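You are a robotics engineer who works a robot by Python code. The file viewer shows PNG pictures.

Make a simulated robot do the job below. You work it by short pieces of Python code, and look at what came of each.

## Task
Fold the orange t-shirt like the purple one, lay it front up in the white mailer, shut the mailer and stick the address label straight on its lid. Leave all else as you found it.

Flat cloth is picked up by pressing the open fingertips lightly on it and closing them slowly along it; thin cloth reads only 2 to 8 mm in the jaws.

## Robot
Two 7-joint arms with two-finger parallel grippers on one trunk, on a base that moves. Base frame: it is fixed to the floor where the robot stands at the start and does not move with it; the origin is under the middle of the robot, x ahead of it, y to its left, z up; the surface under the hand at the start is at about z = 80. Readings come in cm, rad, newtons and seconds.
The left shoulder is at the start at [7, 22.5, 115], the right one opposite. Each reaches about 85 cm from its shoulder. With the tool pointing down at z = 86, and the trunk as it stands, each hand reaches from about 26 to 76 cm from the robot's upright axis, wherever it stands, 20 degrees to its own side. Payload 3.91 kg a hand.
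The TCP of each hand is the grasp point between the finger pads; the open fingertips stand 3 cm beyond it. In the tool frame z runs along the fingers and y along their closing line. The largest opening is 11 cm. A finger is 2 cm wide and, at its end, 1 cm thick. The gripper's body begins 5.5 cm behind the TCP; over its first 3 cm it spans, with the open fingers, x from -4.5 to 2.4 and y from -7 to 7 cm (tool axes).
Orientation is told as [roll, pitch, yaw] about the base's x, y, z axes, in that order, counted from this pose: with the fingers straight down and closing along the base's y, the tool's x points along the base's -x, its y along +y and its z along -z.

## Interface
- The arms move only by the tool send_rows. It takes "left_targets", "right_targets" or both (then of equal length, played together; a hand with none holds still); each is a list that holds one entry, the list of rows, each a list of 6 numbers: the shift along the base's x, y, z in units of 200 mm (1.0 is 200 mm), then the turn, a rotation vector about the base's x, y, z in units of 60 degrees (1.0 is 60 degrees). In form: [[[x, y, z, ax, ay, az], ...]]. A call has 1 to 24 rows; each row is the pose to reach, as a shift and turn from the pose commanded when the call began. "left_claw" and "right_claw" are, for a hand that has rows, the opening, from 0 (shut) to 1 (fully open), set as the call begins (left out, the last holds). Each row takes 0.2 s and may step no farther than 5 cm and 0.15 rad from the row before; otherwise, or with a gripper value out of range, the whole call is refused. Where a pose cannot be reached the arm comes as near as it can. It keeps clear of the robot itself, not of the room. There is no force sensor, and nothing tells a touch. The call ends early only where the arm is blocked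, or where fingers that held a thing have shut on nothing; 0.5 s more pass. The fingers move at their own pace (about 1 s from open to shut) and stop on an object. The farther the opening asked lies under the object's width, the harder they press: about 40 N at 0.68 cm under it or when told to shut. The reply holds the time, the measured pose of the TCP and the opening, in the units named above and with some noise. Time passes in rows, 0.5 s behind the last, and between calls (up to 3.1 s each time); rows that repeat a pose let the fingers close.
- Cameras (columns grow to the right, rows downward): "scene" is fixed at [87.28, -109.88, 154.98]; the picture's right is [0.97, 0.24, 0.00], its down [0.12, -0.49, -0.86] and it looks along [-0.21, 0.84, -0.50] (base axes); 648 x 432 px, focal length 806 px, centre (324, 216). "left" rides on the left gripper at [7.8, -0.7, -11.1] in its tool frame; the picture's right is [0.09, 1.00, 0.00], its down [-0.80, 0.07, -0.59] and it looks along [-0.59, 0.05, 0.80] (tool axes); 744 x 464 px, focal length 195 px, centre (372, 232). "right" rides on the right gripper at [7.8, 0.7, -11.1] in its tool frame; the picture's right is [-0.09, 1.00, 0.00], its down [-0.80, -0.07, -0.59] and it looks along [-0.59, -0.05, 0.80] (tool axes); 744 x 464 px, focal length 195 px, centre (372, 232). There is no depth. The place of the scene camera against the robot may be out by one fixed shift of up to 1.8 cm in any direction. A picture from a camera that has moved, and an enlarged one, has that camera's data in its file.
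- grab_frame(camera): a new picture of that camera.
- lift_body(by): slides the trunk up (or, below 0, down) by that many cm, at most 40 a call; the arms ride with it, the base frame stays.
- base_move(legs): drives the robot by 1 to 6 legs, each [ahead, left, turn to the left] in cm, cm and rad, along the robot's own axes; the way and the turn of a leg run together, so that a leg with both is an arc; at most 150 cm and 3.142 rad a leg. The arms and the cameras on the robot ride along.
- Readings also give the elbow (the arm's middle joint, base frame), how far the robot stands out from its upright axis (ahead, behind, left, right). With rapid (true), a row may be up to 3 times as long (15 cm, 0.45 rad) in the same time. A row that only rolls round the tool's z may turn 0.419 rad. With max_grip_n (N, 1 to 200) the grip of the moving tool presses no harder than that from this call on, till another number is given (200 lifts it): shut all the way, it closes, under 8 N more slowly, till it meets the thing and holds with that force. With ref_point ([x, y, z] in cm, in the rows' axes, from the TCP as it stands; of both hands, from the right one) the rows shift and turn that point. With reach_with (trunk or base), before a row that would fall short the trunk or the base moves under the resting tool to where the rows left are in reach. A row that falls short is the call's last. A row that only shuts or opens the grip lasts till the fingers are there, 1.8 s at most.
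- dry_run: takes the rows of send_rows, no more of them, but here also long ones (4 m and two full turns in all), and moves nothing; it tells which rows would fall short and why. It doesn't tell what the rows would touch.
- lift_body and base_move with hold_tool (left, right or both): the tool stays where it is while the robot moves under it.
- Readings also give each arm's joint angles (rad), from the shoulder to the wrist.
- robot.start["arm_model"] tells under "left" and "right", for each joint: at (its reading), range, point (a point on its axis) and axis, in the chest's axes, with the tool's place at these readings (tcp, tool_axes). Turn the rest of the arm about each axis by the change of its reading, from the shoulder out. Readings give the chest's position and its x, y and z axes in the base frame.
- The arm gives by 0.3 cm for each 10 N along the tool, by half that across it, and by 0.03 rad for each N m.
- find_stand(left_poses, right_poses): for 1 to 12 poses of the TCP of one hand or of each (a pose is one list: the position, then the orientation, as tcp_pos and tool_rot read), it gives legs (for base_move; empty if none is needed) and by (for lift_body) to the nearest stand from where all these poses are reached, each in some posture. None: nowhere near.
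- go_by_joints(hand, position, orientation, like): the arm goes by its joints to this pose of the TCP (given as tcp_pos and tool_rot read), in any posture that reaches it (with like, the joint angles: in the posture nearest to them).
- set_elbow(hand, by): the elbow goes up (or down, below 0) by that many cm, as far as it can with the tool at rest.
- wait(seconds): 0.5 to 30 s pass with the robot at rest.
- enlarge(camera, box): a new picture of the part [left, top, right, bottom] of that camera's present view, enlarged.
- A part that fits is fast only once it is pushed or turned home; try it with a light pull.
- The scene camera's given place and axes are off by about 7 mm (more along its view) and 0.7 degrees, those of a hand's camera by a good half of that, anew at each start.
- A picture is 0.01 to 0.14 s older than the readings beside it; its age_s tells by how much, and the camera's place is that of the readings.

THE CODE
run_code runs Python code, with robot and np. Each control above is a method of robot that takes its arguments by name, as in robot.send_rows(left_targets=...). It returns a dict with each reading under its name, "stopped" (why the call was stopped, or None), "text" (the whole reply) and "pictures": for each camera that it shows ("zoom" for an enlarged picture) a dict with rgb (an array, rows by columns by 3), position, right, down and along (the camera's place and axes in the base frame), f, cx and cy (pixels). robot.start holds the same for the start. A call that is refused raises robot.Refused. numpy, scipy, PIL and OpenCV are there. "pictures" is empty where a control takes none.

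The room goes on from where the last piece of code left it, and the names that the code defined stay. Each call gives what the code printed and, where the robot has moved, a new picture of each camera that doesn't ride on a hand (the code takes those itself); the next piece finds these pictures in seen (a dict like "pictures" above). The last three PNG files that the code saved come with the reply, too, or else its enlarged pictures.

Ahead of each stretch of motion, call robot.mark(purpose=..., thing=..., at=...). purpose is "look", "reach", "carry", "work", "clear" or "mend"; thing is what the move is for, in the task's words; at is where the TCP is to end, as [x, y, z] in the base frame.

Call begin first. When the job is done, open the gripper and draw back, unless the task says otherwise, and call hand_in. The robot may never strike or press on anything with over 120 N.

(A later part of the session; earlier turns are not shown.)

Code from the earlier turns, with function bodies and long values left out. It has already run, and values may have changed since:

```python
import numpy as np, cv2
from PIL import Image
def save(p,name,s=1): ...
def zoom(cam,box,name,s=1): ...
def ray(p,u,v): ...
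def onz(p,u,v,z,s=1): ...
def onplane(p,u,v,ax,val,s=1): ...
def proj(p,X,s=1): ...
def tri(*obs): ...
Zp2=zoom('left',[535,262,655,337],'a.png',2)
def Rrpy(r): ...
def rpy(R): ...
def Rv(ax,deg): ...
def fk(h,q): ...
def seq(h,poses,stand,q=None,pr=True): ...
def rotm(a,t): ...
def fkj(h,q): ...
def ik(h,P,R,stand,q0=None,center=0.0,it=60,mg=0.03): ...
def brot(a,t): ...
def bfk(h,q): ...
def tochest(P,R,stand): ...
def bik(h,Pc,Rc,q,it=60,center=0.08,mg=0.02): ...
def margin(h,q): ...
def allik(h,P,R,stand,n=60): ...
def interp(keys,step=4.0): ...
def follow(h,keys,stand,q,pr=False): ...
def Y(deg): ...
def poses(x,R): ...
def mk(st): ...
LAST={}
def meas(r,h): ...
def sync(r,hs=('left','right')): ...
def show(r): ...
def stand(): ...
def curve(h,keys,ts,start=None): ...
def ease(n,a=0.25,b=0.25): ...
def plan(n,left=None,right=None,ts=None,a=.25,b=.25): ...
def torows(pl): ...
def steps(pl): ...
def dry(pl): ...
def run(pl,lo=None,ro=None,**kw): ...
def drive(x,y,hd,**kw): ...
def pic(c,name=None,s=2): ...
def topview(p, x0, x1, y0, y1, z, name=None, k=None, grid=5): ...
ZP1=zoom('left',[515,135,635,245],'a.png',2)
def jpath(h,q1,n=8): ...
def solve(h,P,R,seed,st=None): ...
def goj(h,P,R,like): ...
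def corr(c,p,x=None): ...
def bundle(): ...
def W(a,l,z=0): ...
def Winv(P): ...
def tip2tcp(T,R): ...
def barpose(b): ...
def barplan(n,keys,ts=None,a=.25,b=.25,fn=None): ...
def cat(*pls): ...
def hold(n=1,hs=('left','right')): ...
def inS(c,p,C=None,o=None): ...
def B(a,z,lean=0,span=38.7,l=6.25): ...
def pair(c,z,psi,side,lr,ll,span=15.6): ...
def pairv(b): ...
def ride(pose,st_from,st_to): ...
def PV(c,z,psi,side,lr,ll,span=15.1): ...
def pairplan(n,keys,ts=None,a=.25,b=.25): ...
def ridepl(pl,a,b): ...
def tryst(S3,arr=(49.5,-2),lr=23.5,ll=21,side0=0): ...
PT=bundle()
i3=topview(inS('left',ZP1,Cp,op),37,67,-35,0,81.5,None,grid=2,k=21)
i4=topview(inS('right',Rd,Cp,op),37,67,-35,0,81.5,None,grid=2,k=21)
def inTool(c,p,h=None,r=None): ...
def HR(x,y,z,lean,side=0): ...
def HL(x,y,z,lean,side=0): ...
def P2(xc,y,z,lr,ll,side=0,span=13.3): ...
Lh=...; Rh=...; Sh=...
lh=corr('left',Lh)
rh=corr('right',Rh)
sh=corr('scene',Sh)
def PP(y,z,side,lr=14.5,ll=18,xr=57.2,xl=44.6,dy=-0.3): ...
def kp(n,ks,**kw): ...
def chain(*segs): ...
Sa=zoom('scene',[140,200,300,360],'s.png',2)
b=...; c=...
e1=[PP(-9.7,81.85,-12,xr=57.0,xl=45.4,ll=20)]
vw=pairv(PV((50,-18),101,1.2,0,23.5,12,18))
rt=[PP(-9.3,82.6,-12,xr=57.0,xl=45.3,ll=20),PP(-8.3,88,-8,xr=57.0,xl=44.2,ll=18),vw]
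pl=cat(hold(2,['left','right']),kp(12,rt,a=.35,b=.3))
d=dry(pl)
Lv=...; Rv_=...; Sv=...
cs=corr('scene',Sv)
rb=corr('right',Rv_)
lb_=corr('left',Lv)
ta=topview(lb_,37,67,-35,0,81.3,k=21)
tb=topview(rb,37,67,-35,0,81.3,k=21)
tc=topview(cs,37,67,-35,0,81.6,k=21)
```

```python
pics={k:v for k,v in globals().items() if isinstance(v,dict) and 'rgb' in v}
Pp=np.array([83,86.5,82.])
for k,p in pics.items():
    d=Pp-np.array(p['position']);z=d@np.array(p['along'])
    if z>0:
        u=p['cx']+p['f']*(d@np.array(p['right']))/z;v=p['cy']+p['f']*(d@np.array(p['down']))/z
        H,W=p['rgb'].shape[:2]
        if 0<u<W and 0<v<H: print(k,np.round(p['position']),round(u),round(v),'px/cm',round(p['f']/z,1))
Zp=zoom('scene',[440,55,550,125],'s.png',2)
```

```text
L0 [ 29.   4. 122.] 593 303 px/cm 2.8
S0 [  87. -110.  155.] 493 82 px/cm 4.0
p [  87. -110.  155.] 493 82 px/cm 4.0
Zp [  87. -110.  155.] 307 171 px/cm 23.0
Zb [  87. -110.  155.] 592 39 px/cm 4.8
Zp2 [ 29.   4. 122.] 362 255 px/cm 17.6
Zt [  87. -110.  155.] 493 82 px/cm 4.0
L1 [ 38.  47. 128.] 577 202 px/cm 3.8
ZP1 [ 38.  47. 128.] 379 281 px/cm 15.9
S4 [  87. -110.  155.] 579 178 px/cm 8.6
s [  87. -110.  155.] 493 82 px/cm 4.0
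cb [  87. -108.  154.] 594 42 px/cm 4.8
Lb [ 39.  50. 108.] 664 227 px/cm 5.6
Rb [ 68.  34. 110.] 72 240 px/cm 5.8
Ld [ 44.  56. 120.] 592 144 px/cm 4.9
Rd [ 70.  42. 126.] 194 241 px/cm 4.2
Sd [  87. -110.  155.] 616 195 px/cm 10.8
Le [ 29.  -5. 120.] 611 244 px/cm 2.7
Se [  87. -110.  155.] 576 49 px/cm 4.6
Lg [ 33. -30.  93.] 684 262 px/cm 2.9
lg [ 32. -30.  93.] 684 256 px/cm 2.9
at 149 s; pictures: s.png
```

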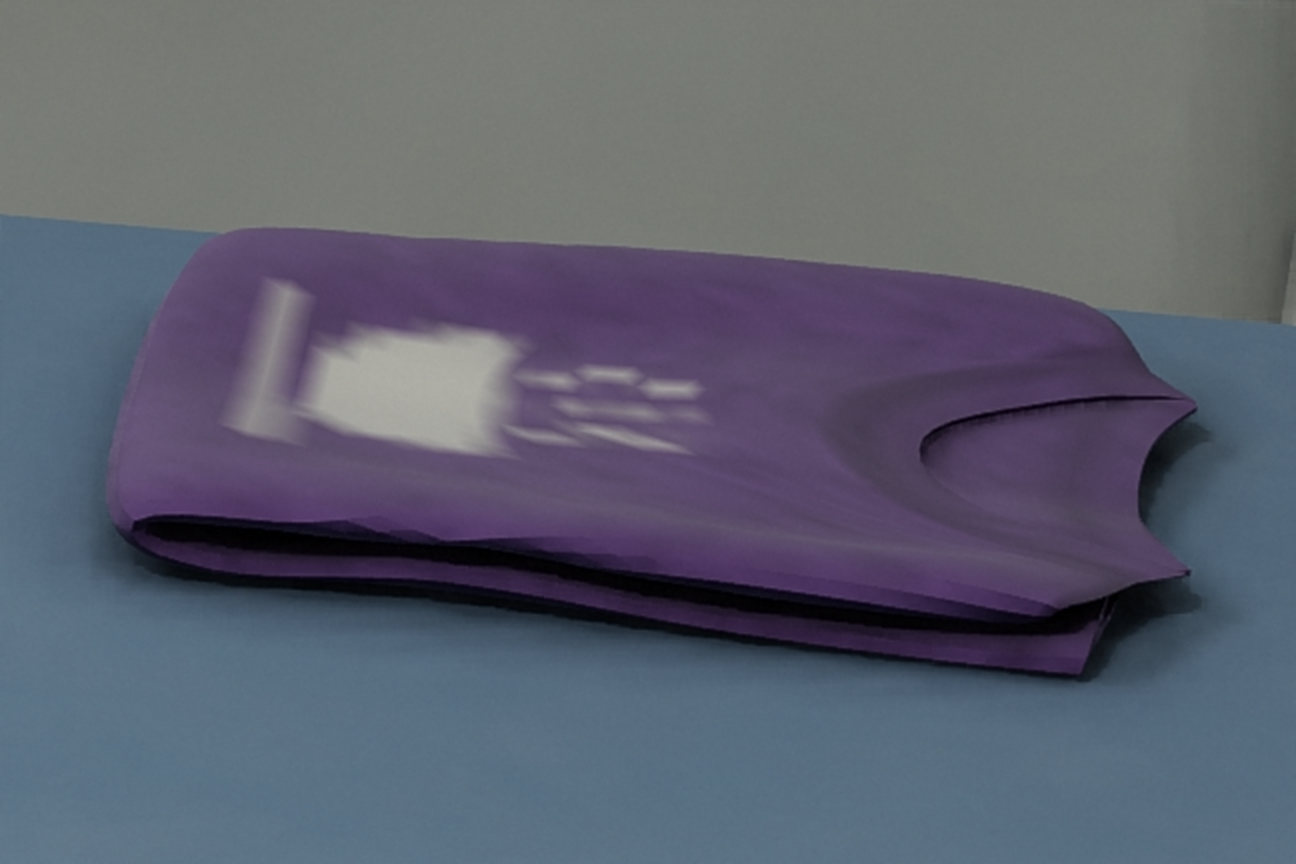

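```python
save(ZP1,'l.png',2);save(Zp2,'r.png',2)
```

```text
at 149 s; pictures: l.png, r.png
```

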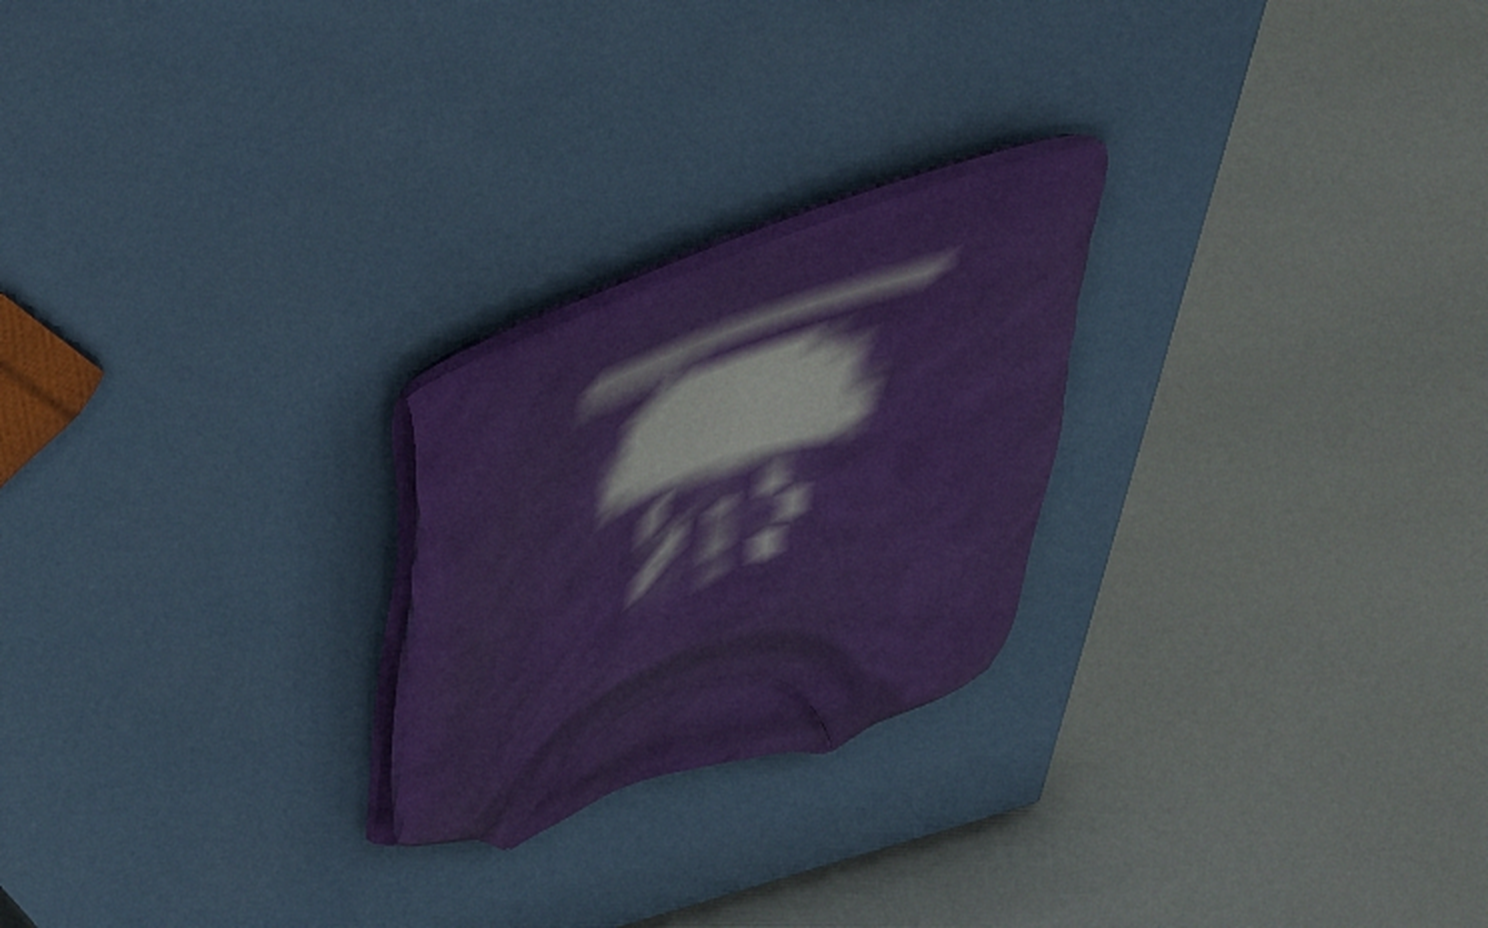

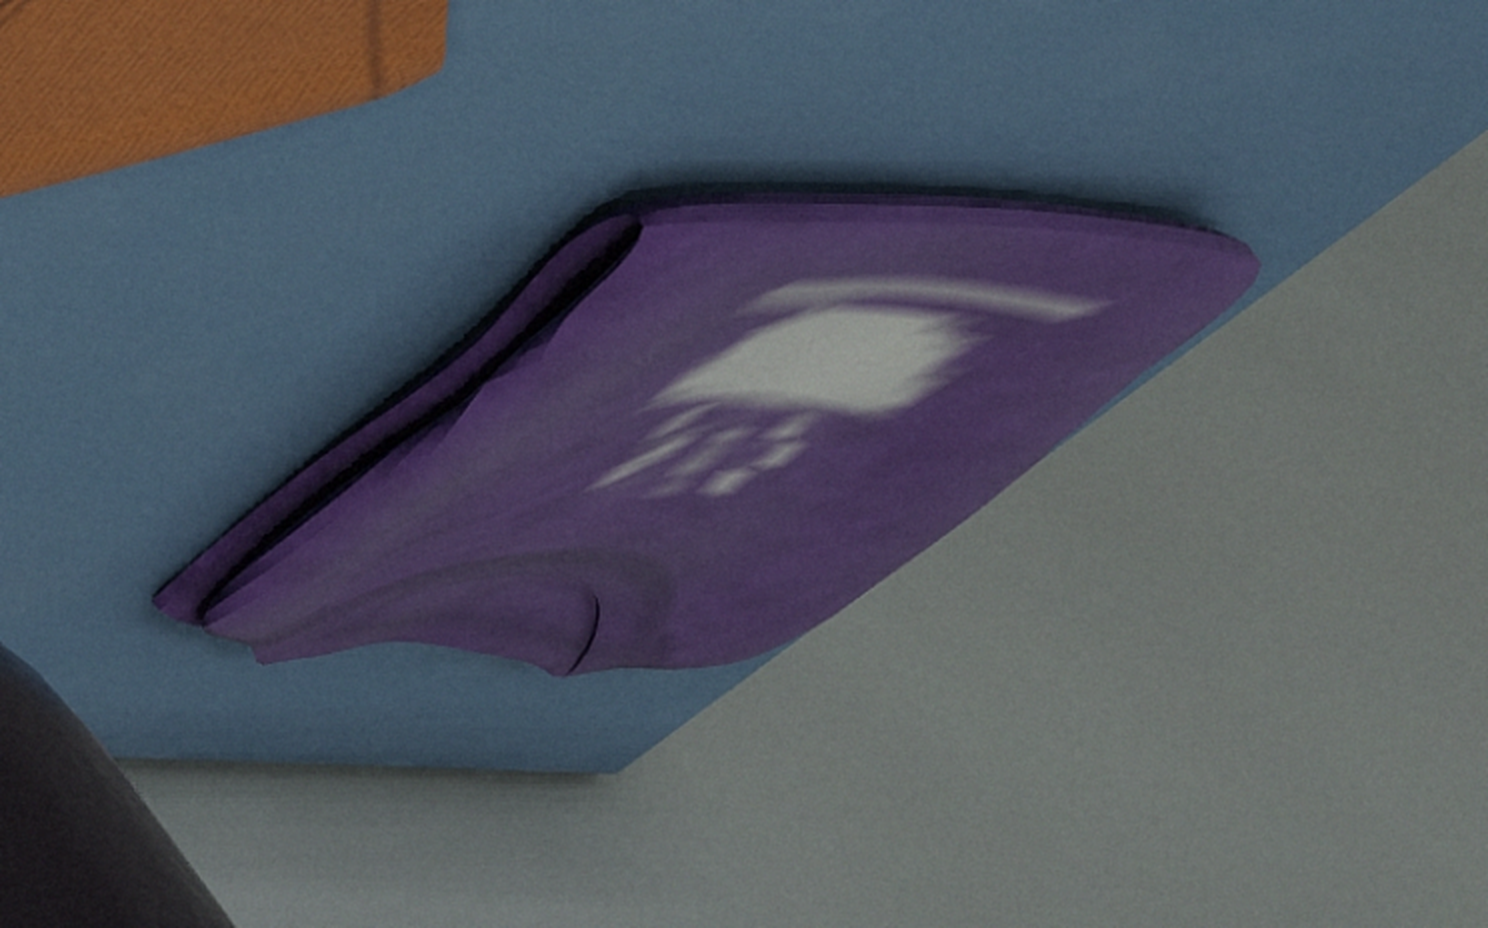

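```python
A1=corr('left',ZP1);A2=corr('left',Zp2);A3=corr('scene',Zp)
print('steam',tri((A1,765,547,2),(A2,725,483,2),(A3,676,388,2)))
print('steam2',tri((A1,793,500,2),(A2,782,455,2),(A3,608,374,2)))
print('cup',tri((A1,602,518,2),(A2,645,406,2),(A3,510,455,2)))
print('collar',tri((A1,832,750,2),(A2,565,675,2),(A3,1196,404,2)),tri((A1,505,848,2),(A2,260,663,2),(A3,1188,573,2)))
print('hem corner',tri((A1,368,838,2),(A2,153,602,2),(A3,1082,675,2)))
print('shoulder',tri((A1,398,842,2),(A2,203,625,2),(A3,1057,612,2)))
print('table corner',tri((A1,1038,800,2),(A2,615,772,2)))
```

```text
steam (array([83.62, 86.91, 81.69]), [0.02, 0.01, 0.03])
steam2 (array([82.17, 87.49, 81.67]), [0.06, 0.06, 0.0])
cup (array([80.48, 82.24, 81.57]), [0.11, 0.08, 0.07])
collar (array([94.41, 90.7 , 81.07]), [0.03, 0.04, 0.02]) (array([94.39, 80.53, 81.14]), [0.07, 0.03, 0.04])
hem corner (array([92.51, 76.39, 80.39]), [0.03, 0.04, 0.01])
shoulder (array([91.85, 76.66, 81.57]), [0.02, 0.02, 0.01])
table corner (array([101.44,  98.78,  80.07]), [0.05, 0.05])
at 149 s; pictures: none, as the robot has not moved
```

```python
Pp=np.array([51,-18,82.])
for k,p in pics.items():
    d=Pp-np.array(p['position']);z=d@np.array(p['along'])
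    if z>0:
        u=p['cx']+p['f']*(d@np.array(p['right']))/z;v=p['cy']+p['f']*(d@np.array(p['down']))/z
        H,W=p['rgb'].shape[:2]
        if 0<u<W and 0<v<H: print(k,np.round(p['position']),round(u),round(v),'px/cm',round(p['f']/z,1),p['rgb'][int(v),int(u)])
```

```text
L0 [ 29.   4. 122.] 268 196 px/cm 4.4 [128 133 129]
R0 [ 34. -35. 114.] 472 193 px/cm 5.6 [156 160 153]
S0 [  87. -110.  155.] 235 307 px/cm 6.6 [152 153 147]
p [  87. -110.  155.] 235 307 px/cm 6.6 [152 153 147]
Zb [  87. -110.  155.] 282 309 px/cm 8.0 [156 158 151]
Zl2 [  87. -110.  155.] 153 198 px/cm 15.1 [158 160 153]
Zt [  87. -110.  155.] 235 307 px/cm 6.6 [158 160 154]
a [32. -9. 92.] 206 267 px/cm 22.3 [108  67  40]
b [60. -8. 98.] 345 324 px/cm 20.6 [113  95  79]
L1 [ 38.  47. 128.] 196 244 px/cm 3.2 [167 173 171]
R1 [ 24.  12. 120.] 340 265 px/cm 3.6 [104 107 102]
L2 [ 84.  54. 103.] 689 328 px/cm 4.7 [148 155 152]
L4 [ 86.  55. 125.] 294 336 px/cm 2.6 [29 28 31]
R4 [ 68.  20. 126.] 298 278 px/cm 3.5 [19 18 18]
L5 [55. 73. 93.] 425 352 px/cm 2.6 [20 21 25]
R5 [37. 38. 94.] 491 280 px/cm 3.9 [14 15 13]
L6 [ 76.  60. 104.] 401 386 px/cm 2.9 [16 15 18]
R6 [ 58.  26. 104.] 463 321 px/cm 4.7 [29 26 31]
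s [  87. -110.  155.] 235 307 px/cm 6.6 [29 27 30]
L7 [74. 62. 94.] 414 426 px/cm 3.3 [13 11 14]
R7 [56. 28. 95.] 499 375 px/cm 5.7 [25 25 31]
L8 [ 60.  69. 112.] 446 362 px/cm 2.7 [24 24 28]
R8 [ 43.  35. 112.] 528 288 px/cm 4.2 [17 17 16]
L9 [78. 59. 95.] 412 451 px/cm 3.6 [15 12 16]
R9 [61. 25. 94.] 504 414 px/cm 6.5 [35 33 36]
cb [  87. -108.  154.] 278 311 px/cm 8.1 [158 159 152]
La [ 33. -20. 104.] 408 260 px/cm 18.2 [74 41 16]
Ra [ 62. -20. 109.] 316 341 px/cm 18.5 [33 35 35]
Sa [  87. -110.  155.] 364 289 px/cm 17.9 [99 53 25]
Lb [ 39.  50. 108.] 142 269 px/cm 4.1 [172 180 174]
Ld [ 44.  56. 120.] 127 177 px/cm 3.8 [168 176 171]
Rd [ 70.  42. 126.] 705 98 px/cm 5.3 [196 200 194]
Le [ 29.  -5. 120.] 300 123 px/cm 5.1 [137 140 136]
Re [ 58.  -4. 126.] 443 217 px/cm 4.5 [144 147 141]
Se [  87. -110.  155.] 274 312 px/cm 7.8 [148 149 142]
Ze1 [ 29.  -5. 120.] 422 270 px/cm 12.9 [124 130 124]
Lf [ 32.  -7. 111.] 266 225 px/cm 12.0 [121 123 120]
Rf [ 61.  -6. 117.] 447 237 px/cm 5.4 [144 146 140]
Sf [  87. -110.  155.] 314 389 px/cm 12.5 [156 157 150]
lf [ 31.  -7. 112.] 268 224 px/cm 11.9 [121 125 119]
sf [  87. -109.  154.] 308 392 px/cm 12.6 [154 155 149]
Lg [ 33. -30.  93.] 439 236 px/cm 8.6 [133  83  43]
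Rg [ 62. -30.  98.] 314 372 px/cm 22.5 [25 24 24]
Sg [  87. -110.  155.] 344 241 px/cm 13.7 [41 37 39]
Lg2 [ 32. -30.  92.] 198 277 px/cm 32.7 [133  93  62]
rg [ 62. -30.  98.] 312 372 px/cm 22.7 [25 23 23]
lg [ 32. -30.  93.] 441 234 px/cm 8.3 [131  92  66]
Lh [ 30. -19. 113.] 347 256 px/cm 12.5 [139 121 106]
Rh [ 61. -19. 117.] 372 322 px/cm 14.2 [167 156 141]
Sh [  87. -110.  155.] 369 244 px/cm 15.1 [124  70  36]
lh [ 30. -19. 114.] 348 253 px/cm 12.4 [140 122 105]
rh [ 61. -18. 117.] 370 322 px/cm 14.3 [171 164 152]
sh [  87. -109.  154.] 362 247 px/cm 15.3 [131  75  40]
Ri [61. -8. 97.] 638 427 px/cm 27.9 [24 23 23]
Li [33. -9. 92.] 144 366 px/cm 24.3 [104  62  38]
Si [  87. -110.  155.] 339 300 px/cm 20.5 [115  64  33]
Lj [ 34. -27.  93.] 566 421 px/cm 24.5 [18 18 20]
Sj [  87. -110.  155.] 366 165 px/cm 19.1 [32 31 35]
li [ 30. -17. 113.] 419 190 px/cm 14.0 [88 56 35]
sj [  87. -109.  154.] 358 169 px/cm 19.3 [26 27 33]
Rk [ 62.  -6. 117.] 651 335 px/cm 21.3 [141 142 136]
Lk [ 30.  -7. 109.] 211 203 px/cm 13.7 [108 111 107]
Sk [  87. -110.  155.] 314 389 px/cm 12.5 [157 157 150]
rk [ 61.  -6. 116.] 655 340 px/cm 21.5 [151 153 147]
lk [ 31.  -7. 111.] 220 220 px/cm 12.4 [114 118 114]
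sk [  87. -109.  154.] 308 392 px/cm 12.6 [158 159 152]
Zs [  87. -110.  155.] 566 309 px/cm 35.9 [123  70  37]
c [  87. -110.  155.] 369 244 px/cm 15.1 [91 50 25]
cs [  87. -109.  154.] 362 247 px/cm 15.3 [175 144 121]
rb [ 61. -18. 117.] 368 324 px/cm 14.3 [147  86  43]
Lv [ 30. -19. 113.] 349 255 px/cm 12.5 [125  99  77]
Rv_ [ 61. -19. 117.] 370 324 px/cm 14.2 [138  80  40]
Sv [  87. -110.  155.] 369 244 px/cm 15.1 [150  87  44]
lb_ [ 30. -19. 114.] 350 252 px/cm 12.4 [125  80  51]
at 149 s; pictures: none, as the robot has not moved
```

```python
save(Lh,'l.png',2);save(Sh,'s.png',2);save(Rh,'r.png',2)
```

```text
at 149 s; pictures: l.png, s.png, r.png
```

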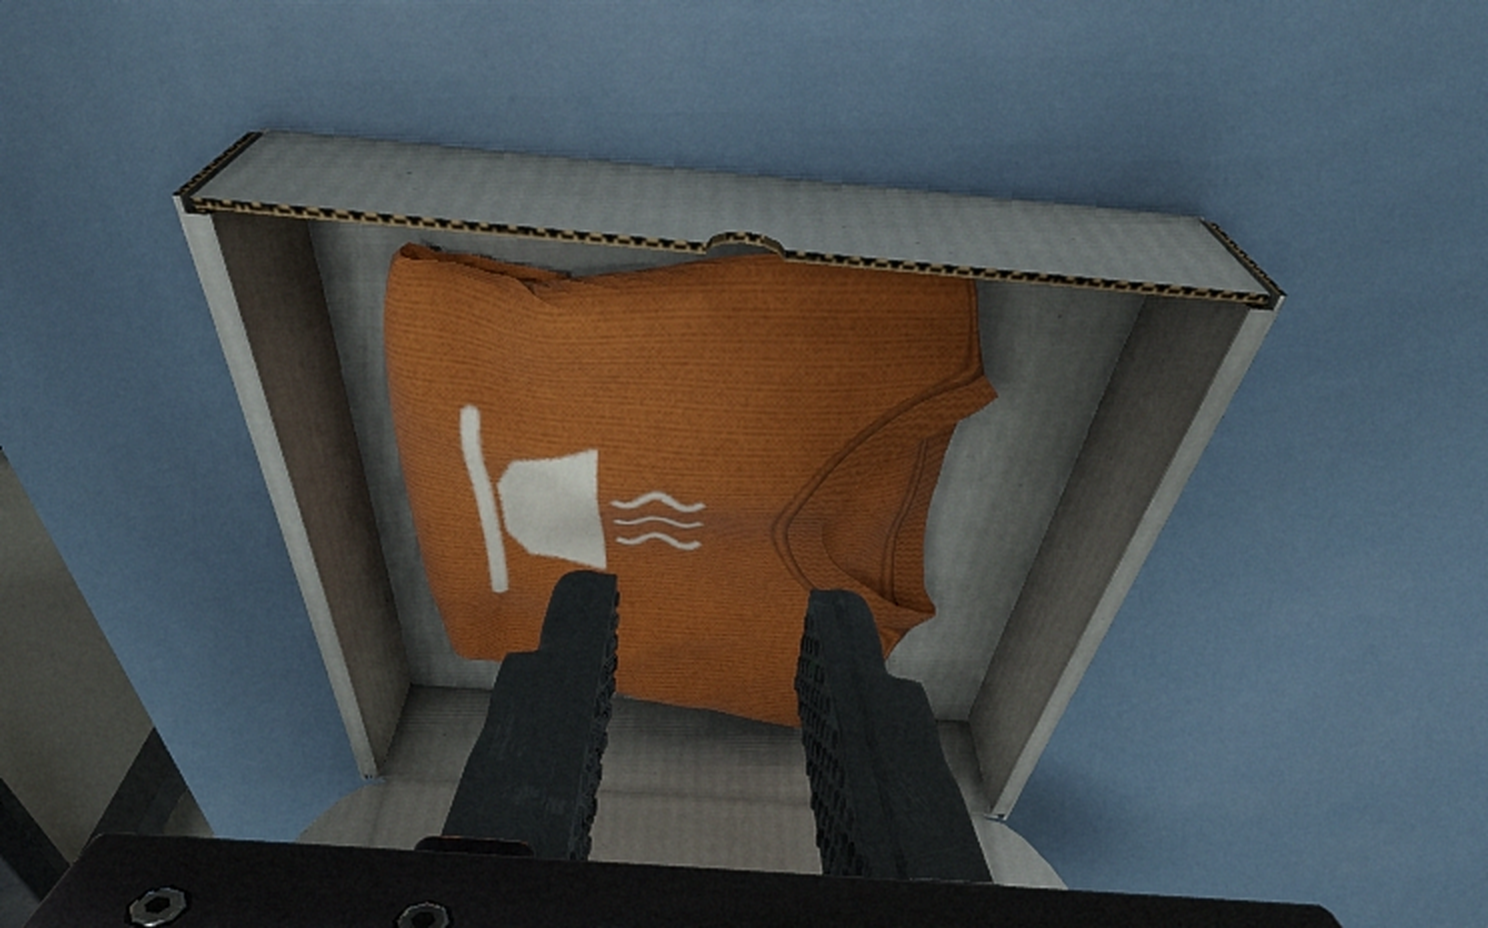

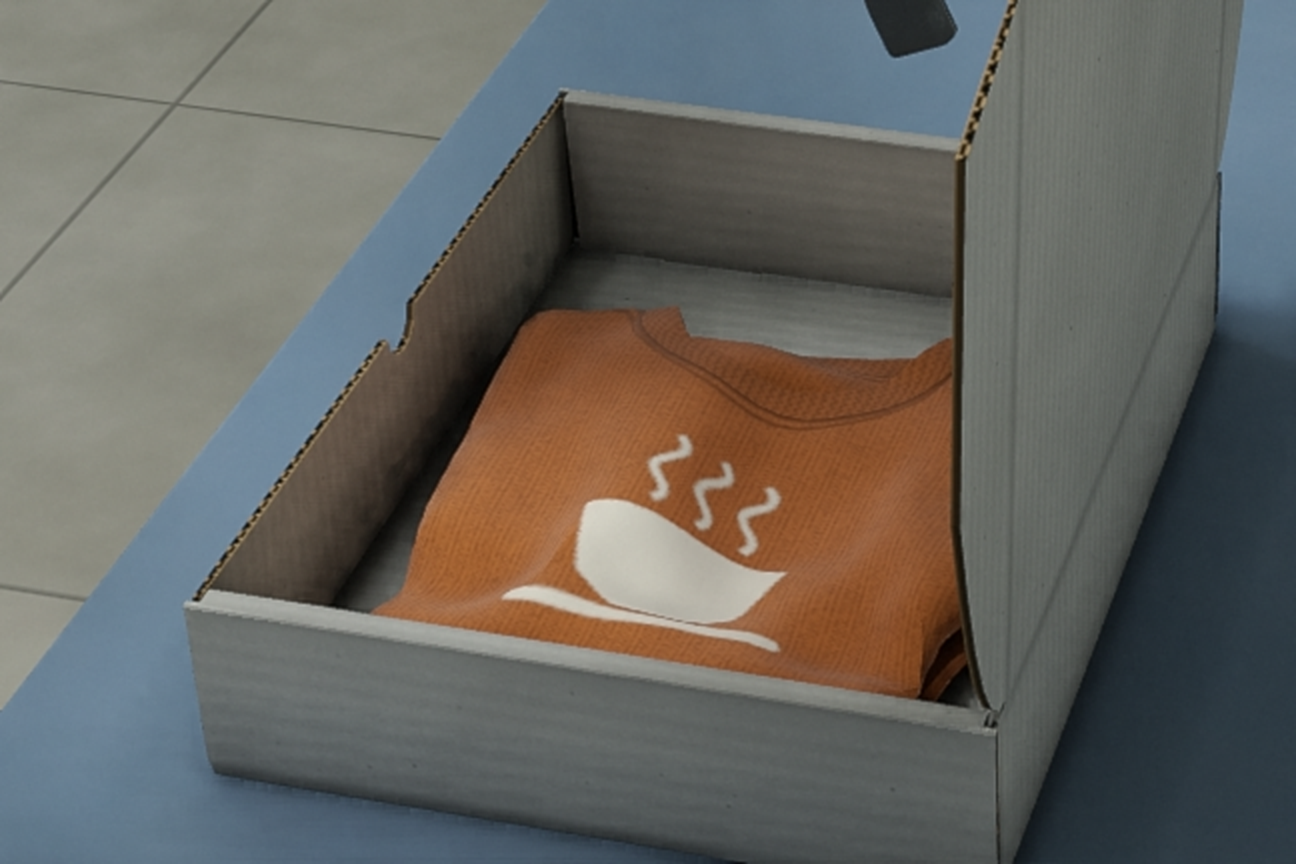

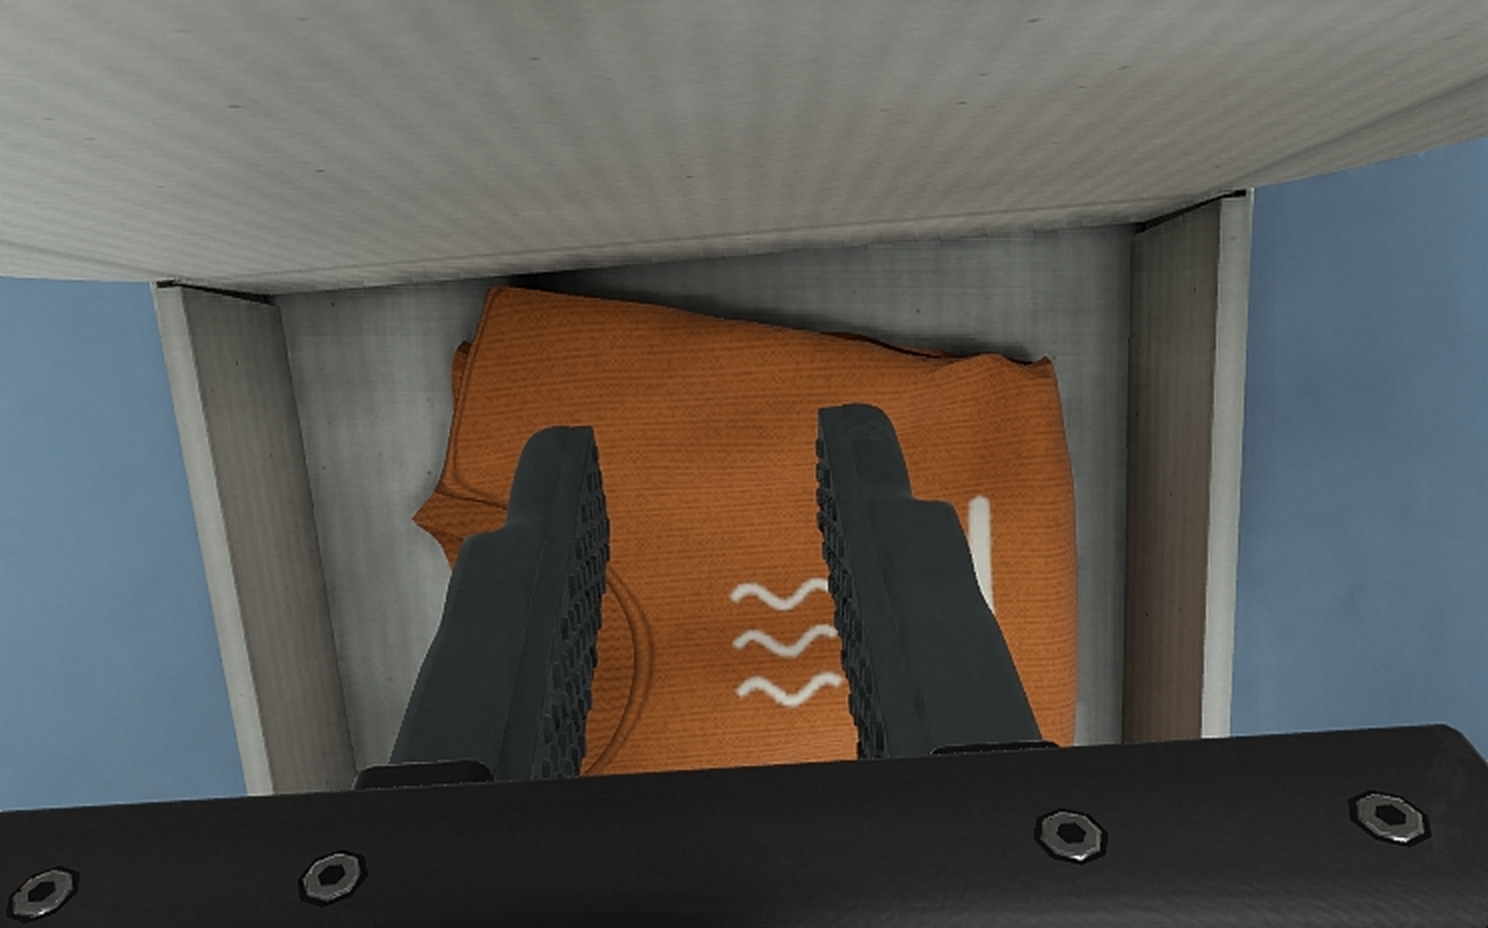

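```python
print('steam',tri((lh,703,506,2),(rh,740,692,2),(sh,684,437,2)))
print('steam far',tri((lh,698,545,2),(rh,733,598,2),(sh,772,488,2)))
print('cup',tri((lh,596,451,2),(sh,584,500,2)),tri((lh,605,568,2),(sh,784,573,2)))
print('saucer',tri((lh,468,409,2),(sh,505,596,2)),tri((lh,501,590,2),(sh,777,647,2),(rh,979,498,2)))
print('NOW')
print('steam far',tri((lb_,748,561,2),(rb,671,613,2),(cs,784,430,2)))
print('steam mid',tri((lb_,747,535,2),(rb,680,657,2),(cs,741,421,2)))
print('cup',tri((lb_,660,572,2),(cs,790,505,2),(rb,775,568,2)))
```

```text
steam (array([ 49.75, -17.85,  83.93]), [0.08, 0.13, 0.09])
steam far (array([ 52.66, -17.77,  82.37]), [0.05, 0.1, 0.07])
cup (array([ 47.82, -21.84,  83.96]), [0.03, 0.03]) (array([ 54.34, -21.58,  82.16]), [0.04, 0.04])
saucer (array([ 46.99, -26.41,  83.42]), [0.03, 0.03]) (array([ 55.69, -26.  ,  82.76]), [0.11, 0.11, 0.17])
NOW
steam far (array([ 52.52, -15.86,  83.36]), [0.02, 0.12, 0.12])
steam mid (array([ 51.09, -16.1 ,  83.62]), [0.02, 0.09, 0.09])
cup (array([ 53.84, -19.37,  83.  ]), [0.08, 0.1, 0.13])
at 149 s; pictures: none, as the robot has not moved
```

```python
Lw=pic('left','l.png');Rw=pic('right','r.png');Sw=zoom('scene',[170,55,460,410],'s.png',2)
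print({k:np.round(v,2) for k,v in PT.items()})
```

```text
{'hemS': array([36.6 , 25.81, 80.45]), 'hemN': array([35.92, 58.83, 80.59]), 'neckS': array([81.06, 37.78, 80.17]), 'neckN': array([80.96, 48.76, 80.34]), 'cuffShi': array([70.47, 17.19, 80.4 ]), 'cuffSlo': array([61.28, 22.43, 80.7 ]), 'cuffNhi': array([69.21, 68.84, 80.62]), 'cuffNlo': array([60.51, 62.94, 80.88]), 'tSW': array([ 32.67, -46.93,  79.8 ]), 'tNW': array([29.89, 97.52, 80.09]), 'tNE': array([101.62,  99.06,  79.97]), 'boxFL': array([39.36, -2.01, 86.56]), 'boxFR': array([ 40.03, -32.82,  86.55]), 'pNeckS': array([94.44, 80.61, 81.1 ]), 'pNeckN': array([94.43, 90.64, 81.09]), 'lidL': array([ 63.85,  -2.87, 110.38]), 'lidR': array([ 64.1 , -31.03, 110.57]), 'boxBLtop': array([63.83, -1.63, 86.6 ]), 'boxBRtop': array([ 64.36, -32.36,  86.62]), 'inBR': array([ 64.27, -31.67,  80.3 ]), 'flapL': array([ 63.7 ,   2.46, 108.02]), 'flapR': array([ 64.15, -36.39, 107.9 ]), 'flapRk': array([ 64.28, -36.58,  96.92]), 'flapLk': array([63.58,  2.51, 97.  ])}
at 149 s; pictures: l.png, r.png, s.png
```

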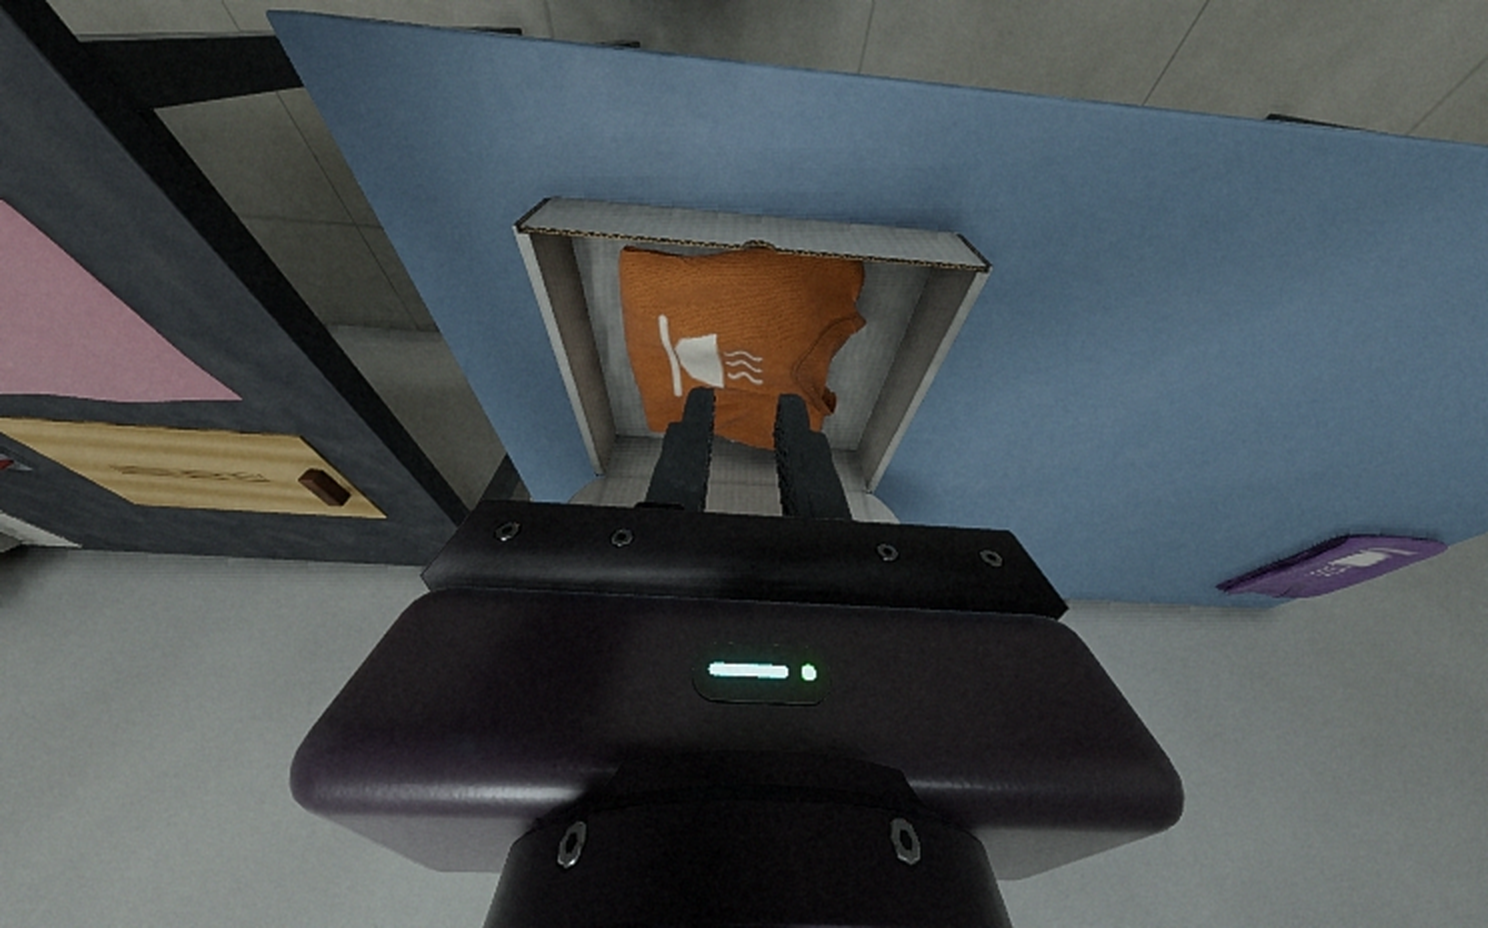

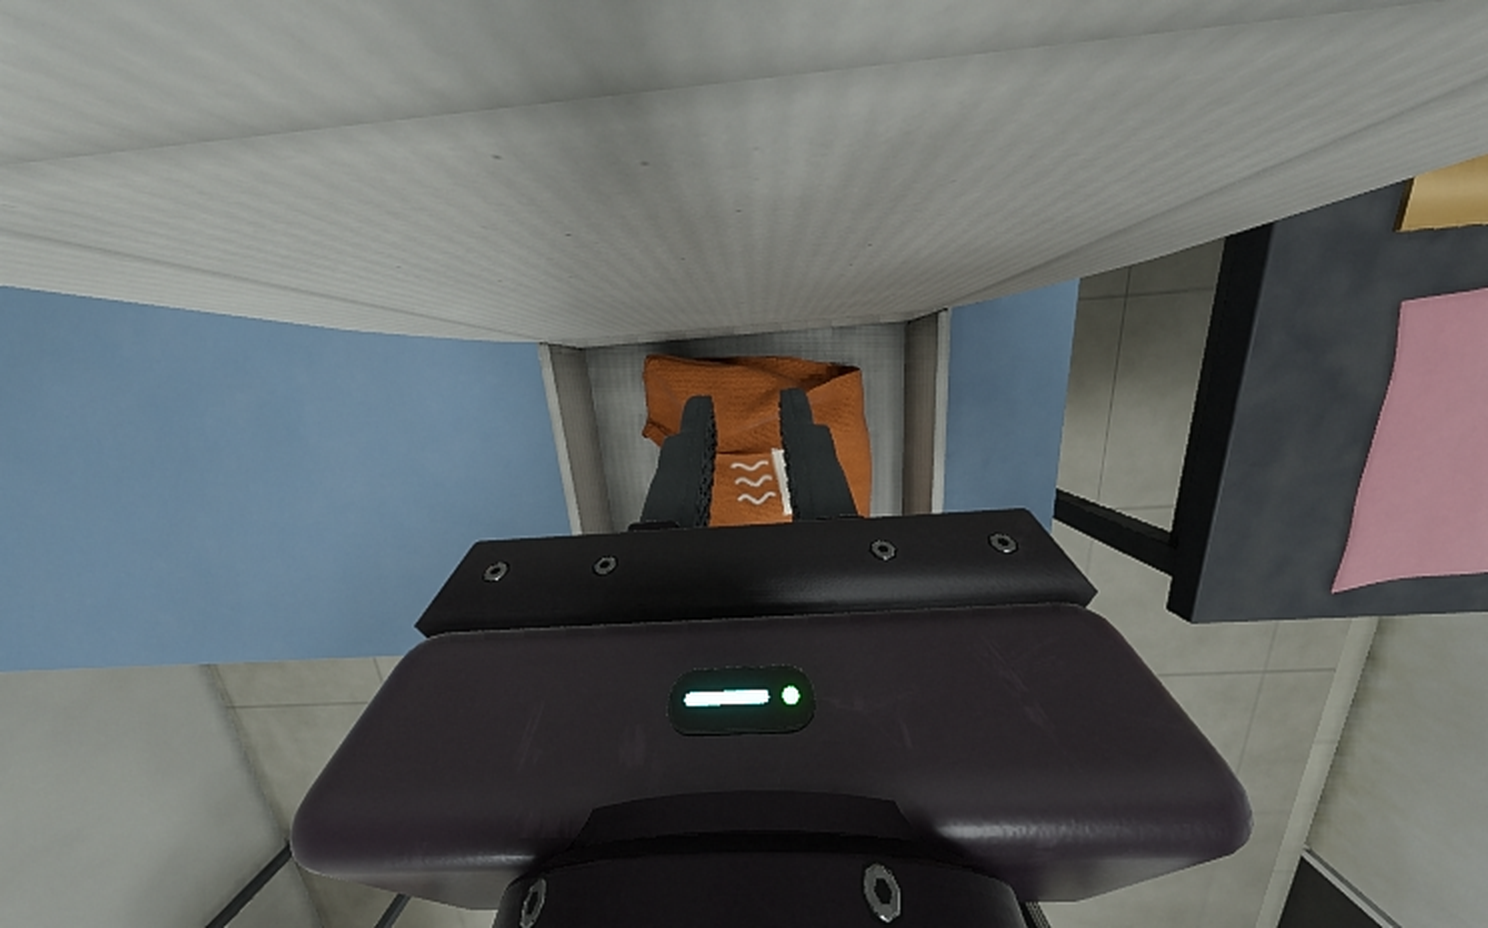

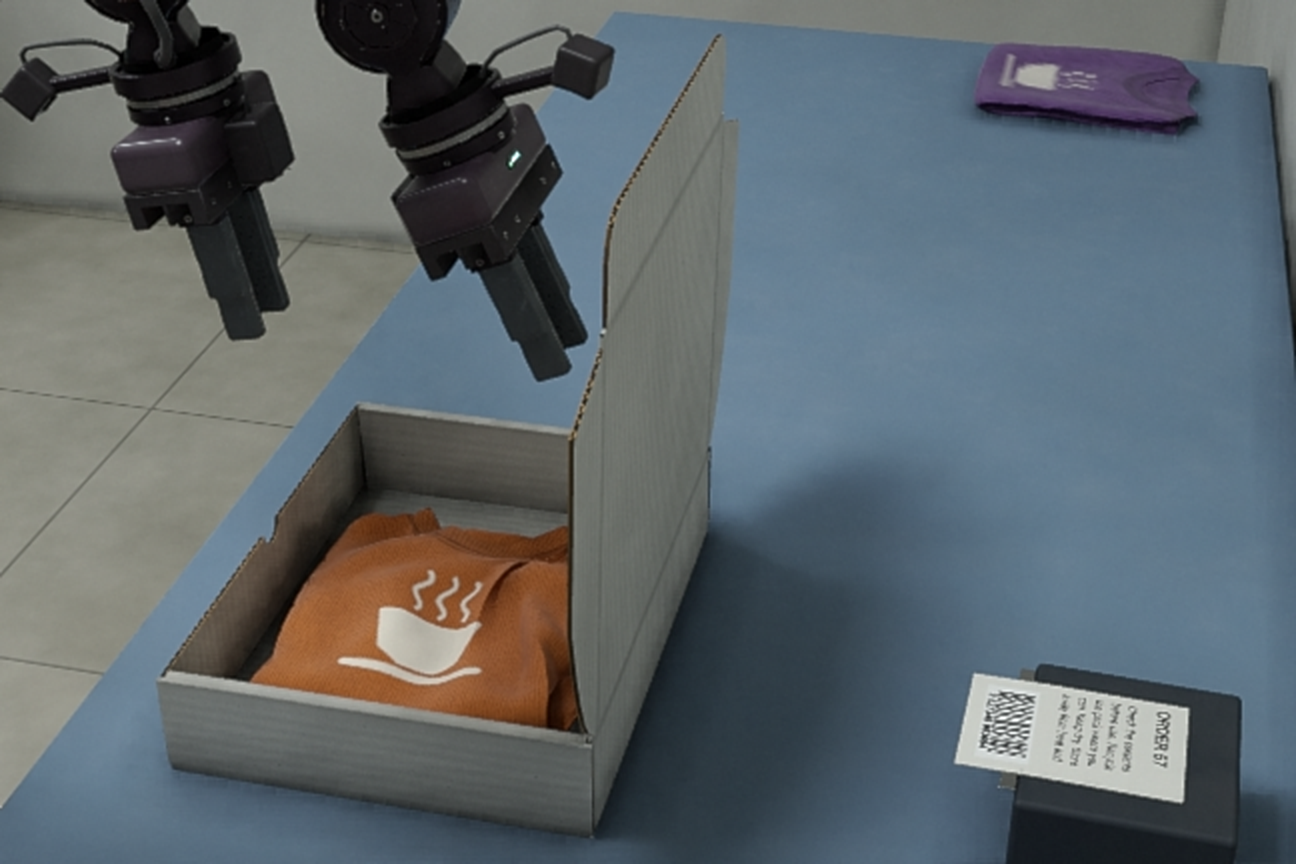

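```python
sw=corr('scene',Sw)
for nm,u,v,y in (('flapR',571,437,-36.45),('flapL',735,122,2.46),('lidR',604,331,-31.03),('lidL',724,120,-2.87),('flapRk',570,640,-36.55),('hingeR',590,738,-31.9)):
    print(nm,onplane(sw,u,v,1,y,2).round(2))
Z1=zoom('scene',[265,150,345,250],'a.png',2);Z2=zoom('scene',[300,60,380,130],'b.png',2);Z3=zoom('scene',[255,300,335,380],'c.png',2)
print(LAST['r']['text'])
```

```text
flapR [ 64.9  -36.45 108.  ]
flapL [ 63.93   2.46 107.79]
lidR [ 64.95 -31.03 110.63]
lidL [ 64.38  -2.87 110.07]
flapRk [ 64.7  -36.55  96.61]
hingeR [ 64.26 -31.9   86.67]
clock: 148.9
left_tcp_pos: [40.36, -18.26, 103.92]
left_tool_rot: [0.0, -0.213, 0.019]
left_opening: 2.45
left_joint angles: [2.07, 0.171, -1.749, 1.868, -1.248, 0.243, 2.756]
left_elbow: [16.8, 3.9, 134.5]
right_tcp_pos: [57.78, -17.86, 103.82]
right_tool_rot: [-0.002, 0.414, -3.117]
right_opening: 2.55
right_joint angles: [2.171, 0.382, -2.115, 1.689, -1.295, 0.103, 0.192]
right_elbow: [45.9, -46.1, 135.8]
left joints allow a turn about the tool's z of: [2.793, -0.175]
right joints allow a turn about the tool's z of: [2.793, -3.316]
trunk travel left (down, up): [-70.0, 24.0]
robot x, y, heading: [2.39, -36.03, 0.565]
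stands out: [60.0, 26.0, 32.0, 40.0]
chest position: [2.91, -35.49, 120.52]
chest axes: [[0.8431, 0.5377, -0.0044], [-0.5377, 0.8431, 0.0006], [0.004, 0.0018, 1.0]]
at 149 s; pictures: a.png, b.png, c.png
```

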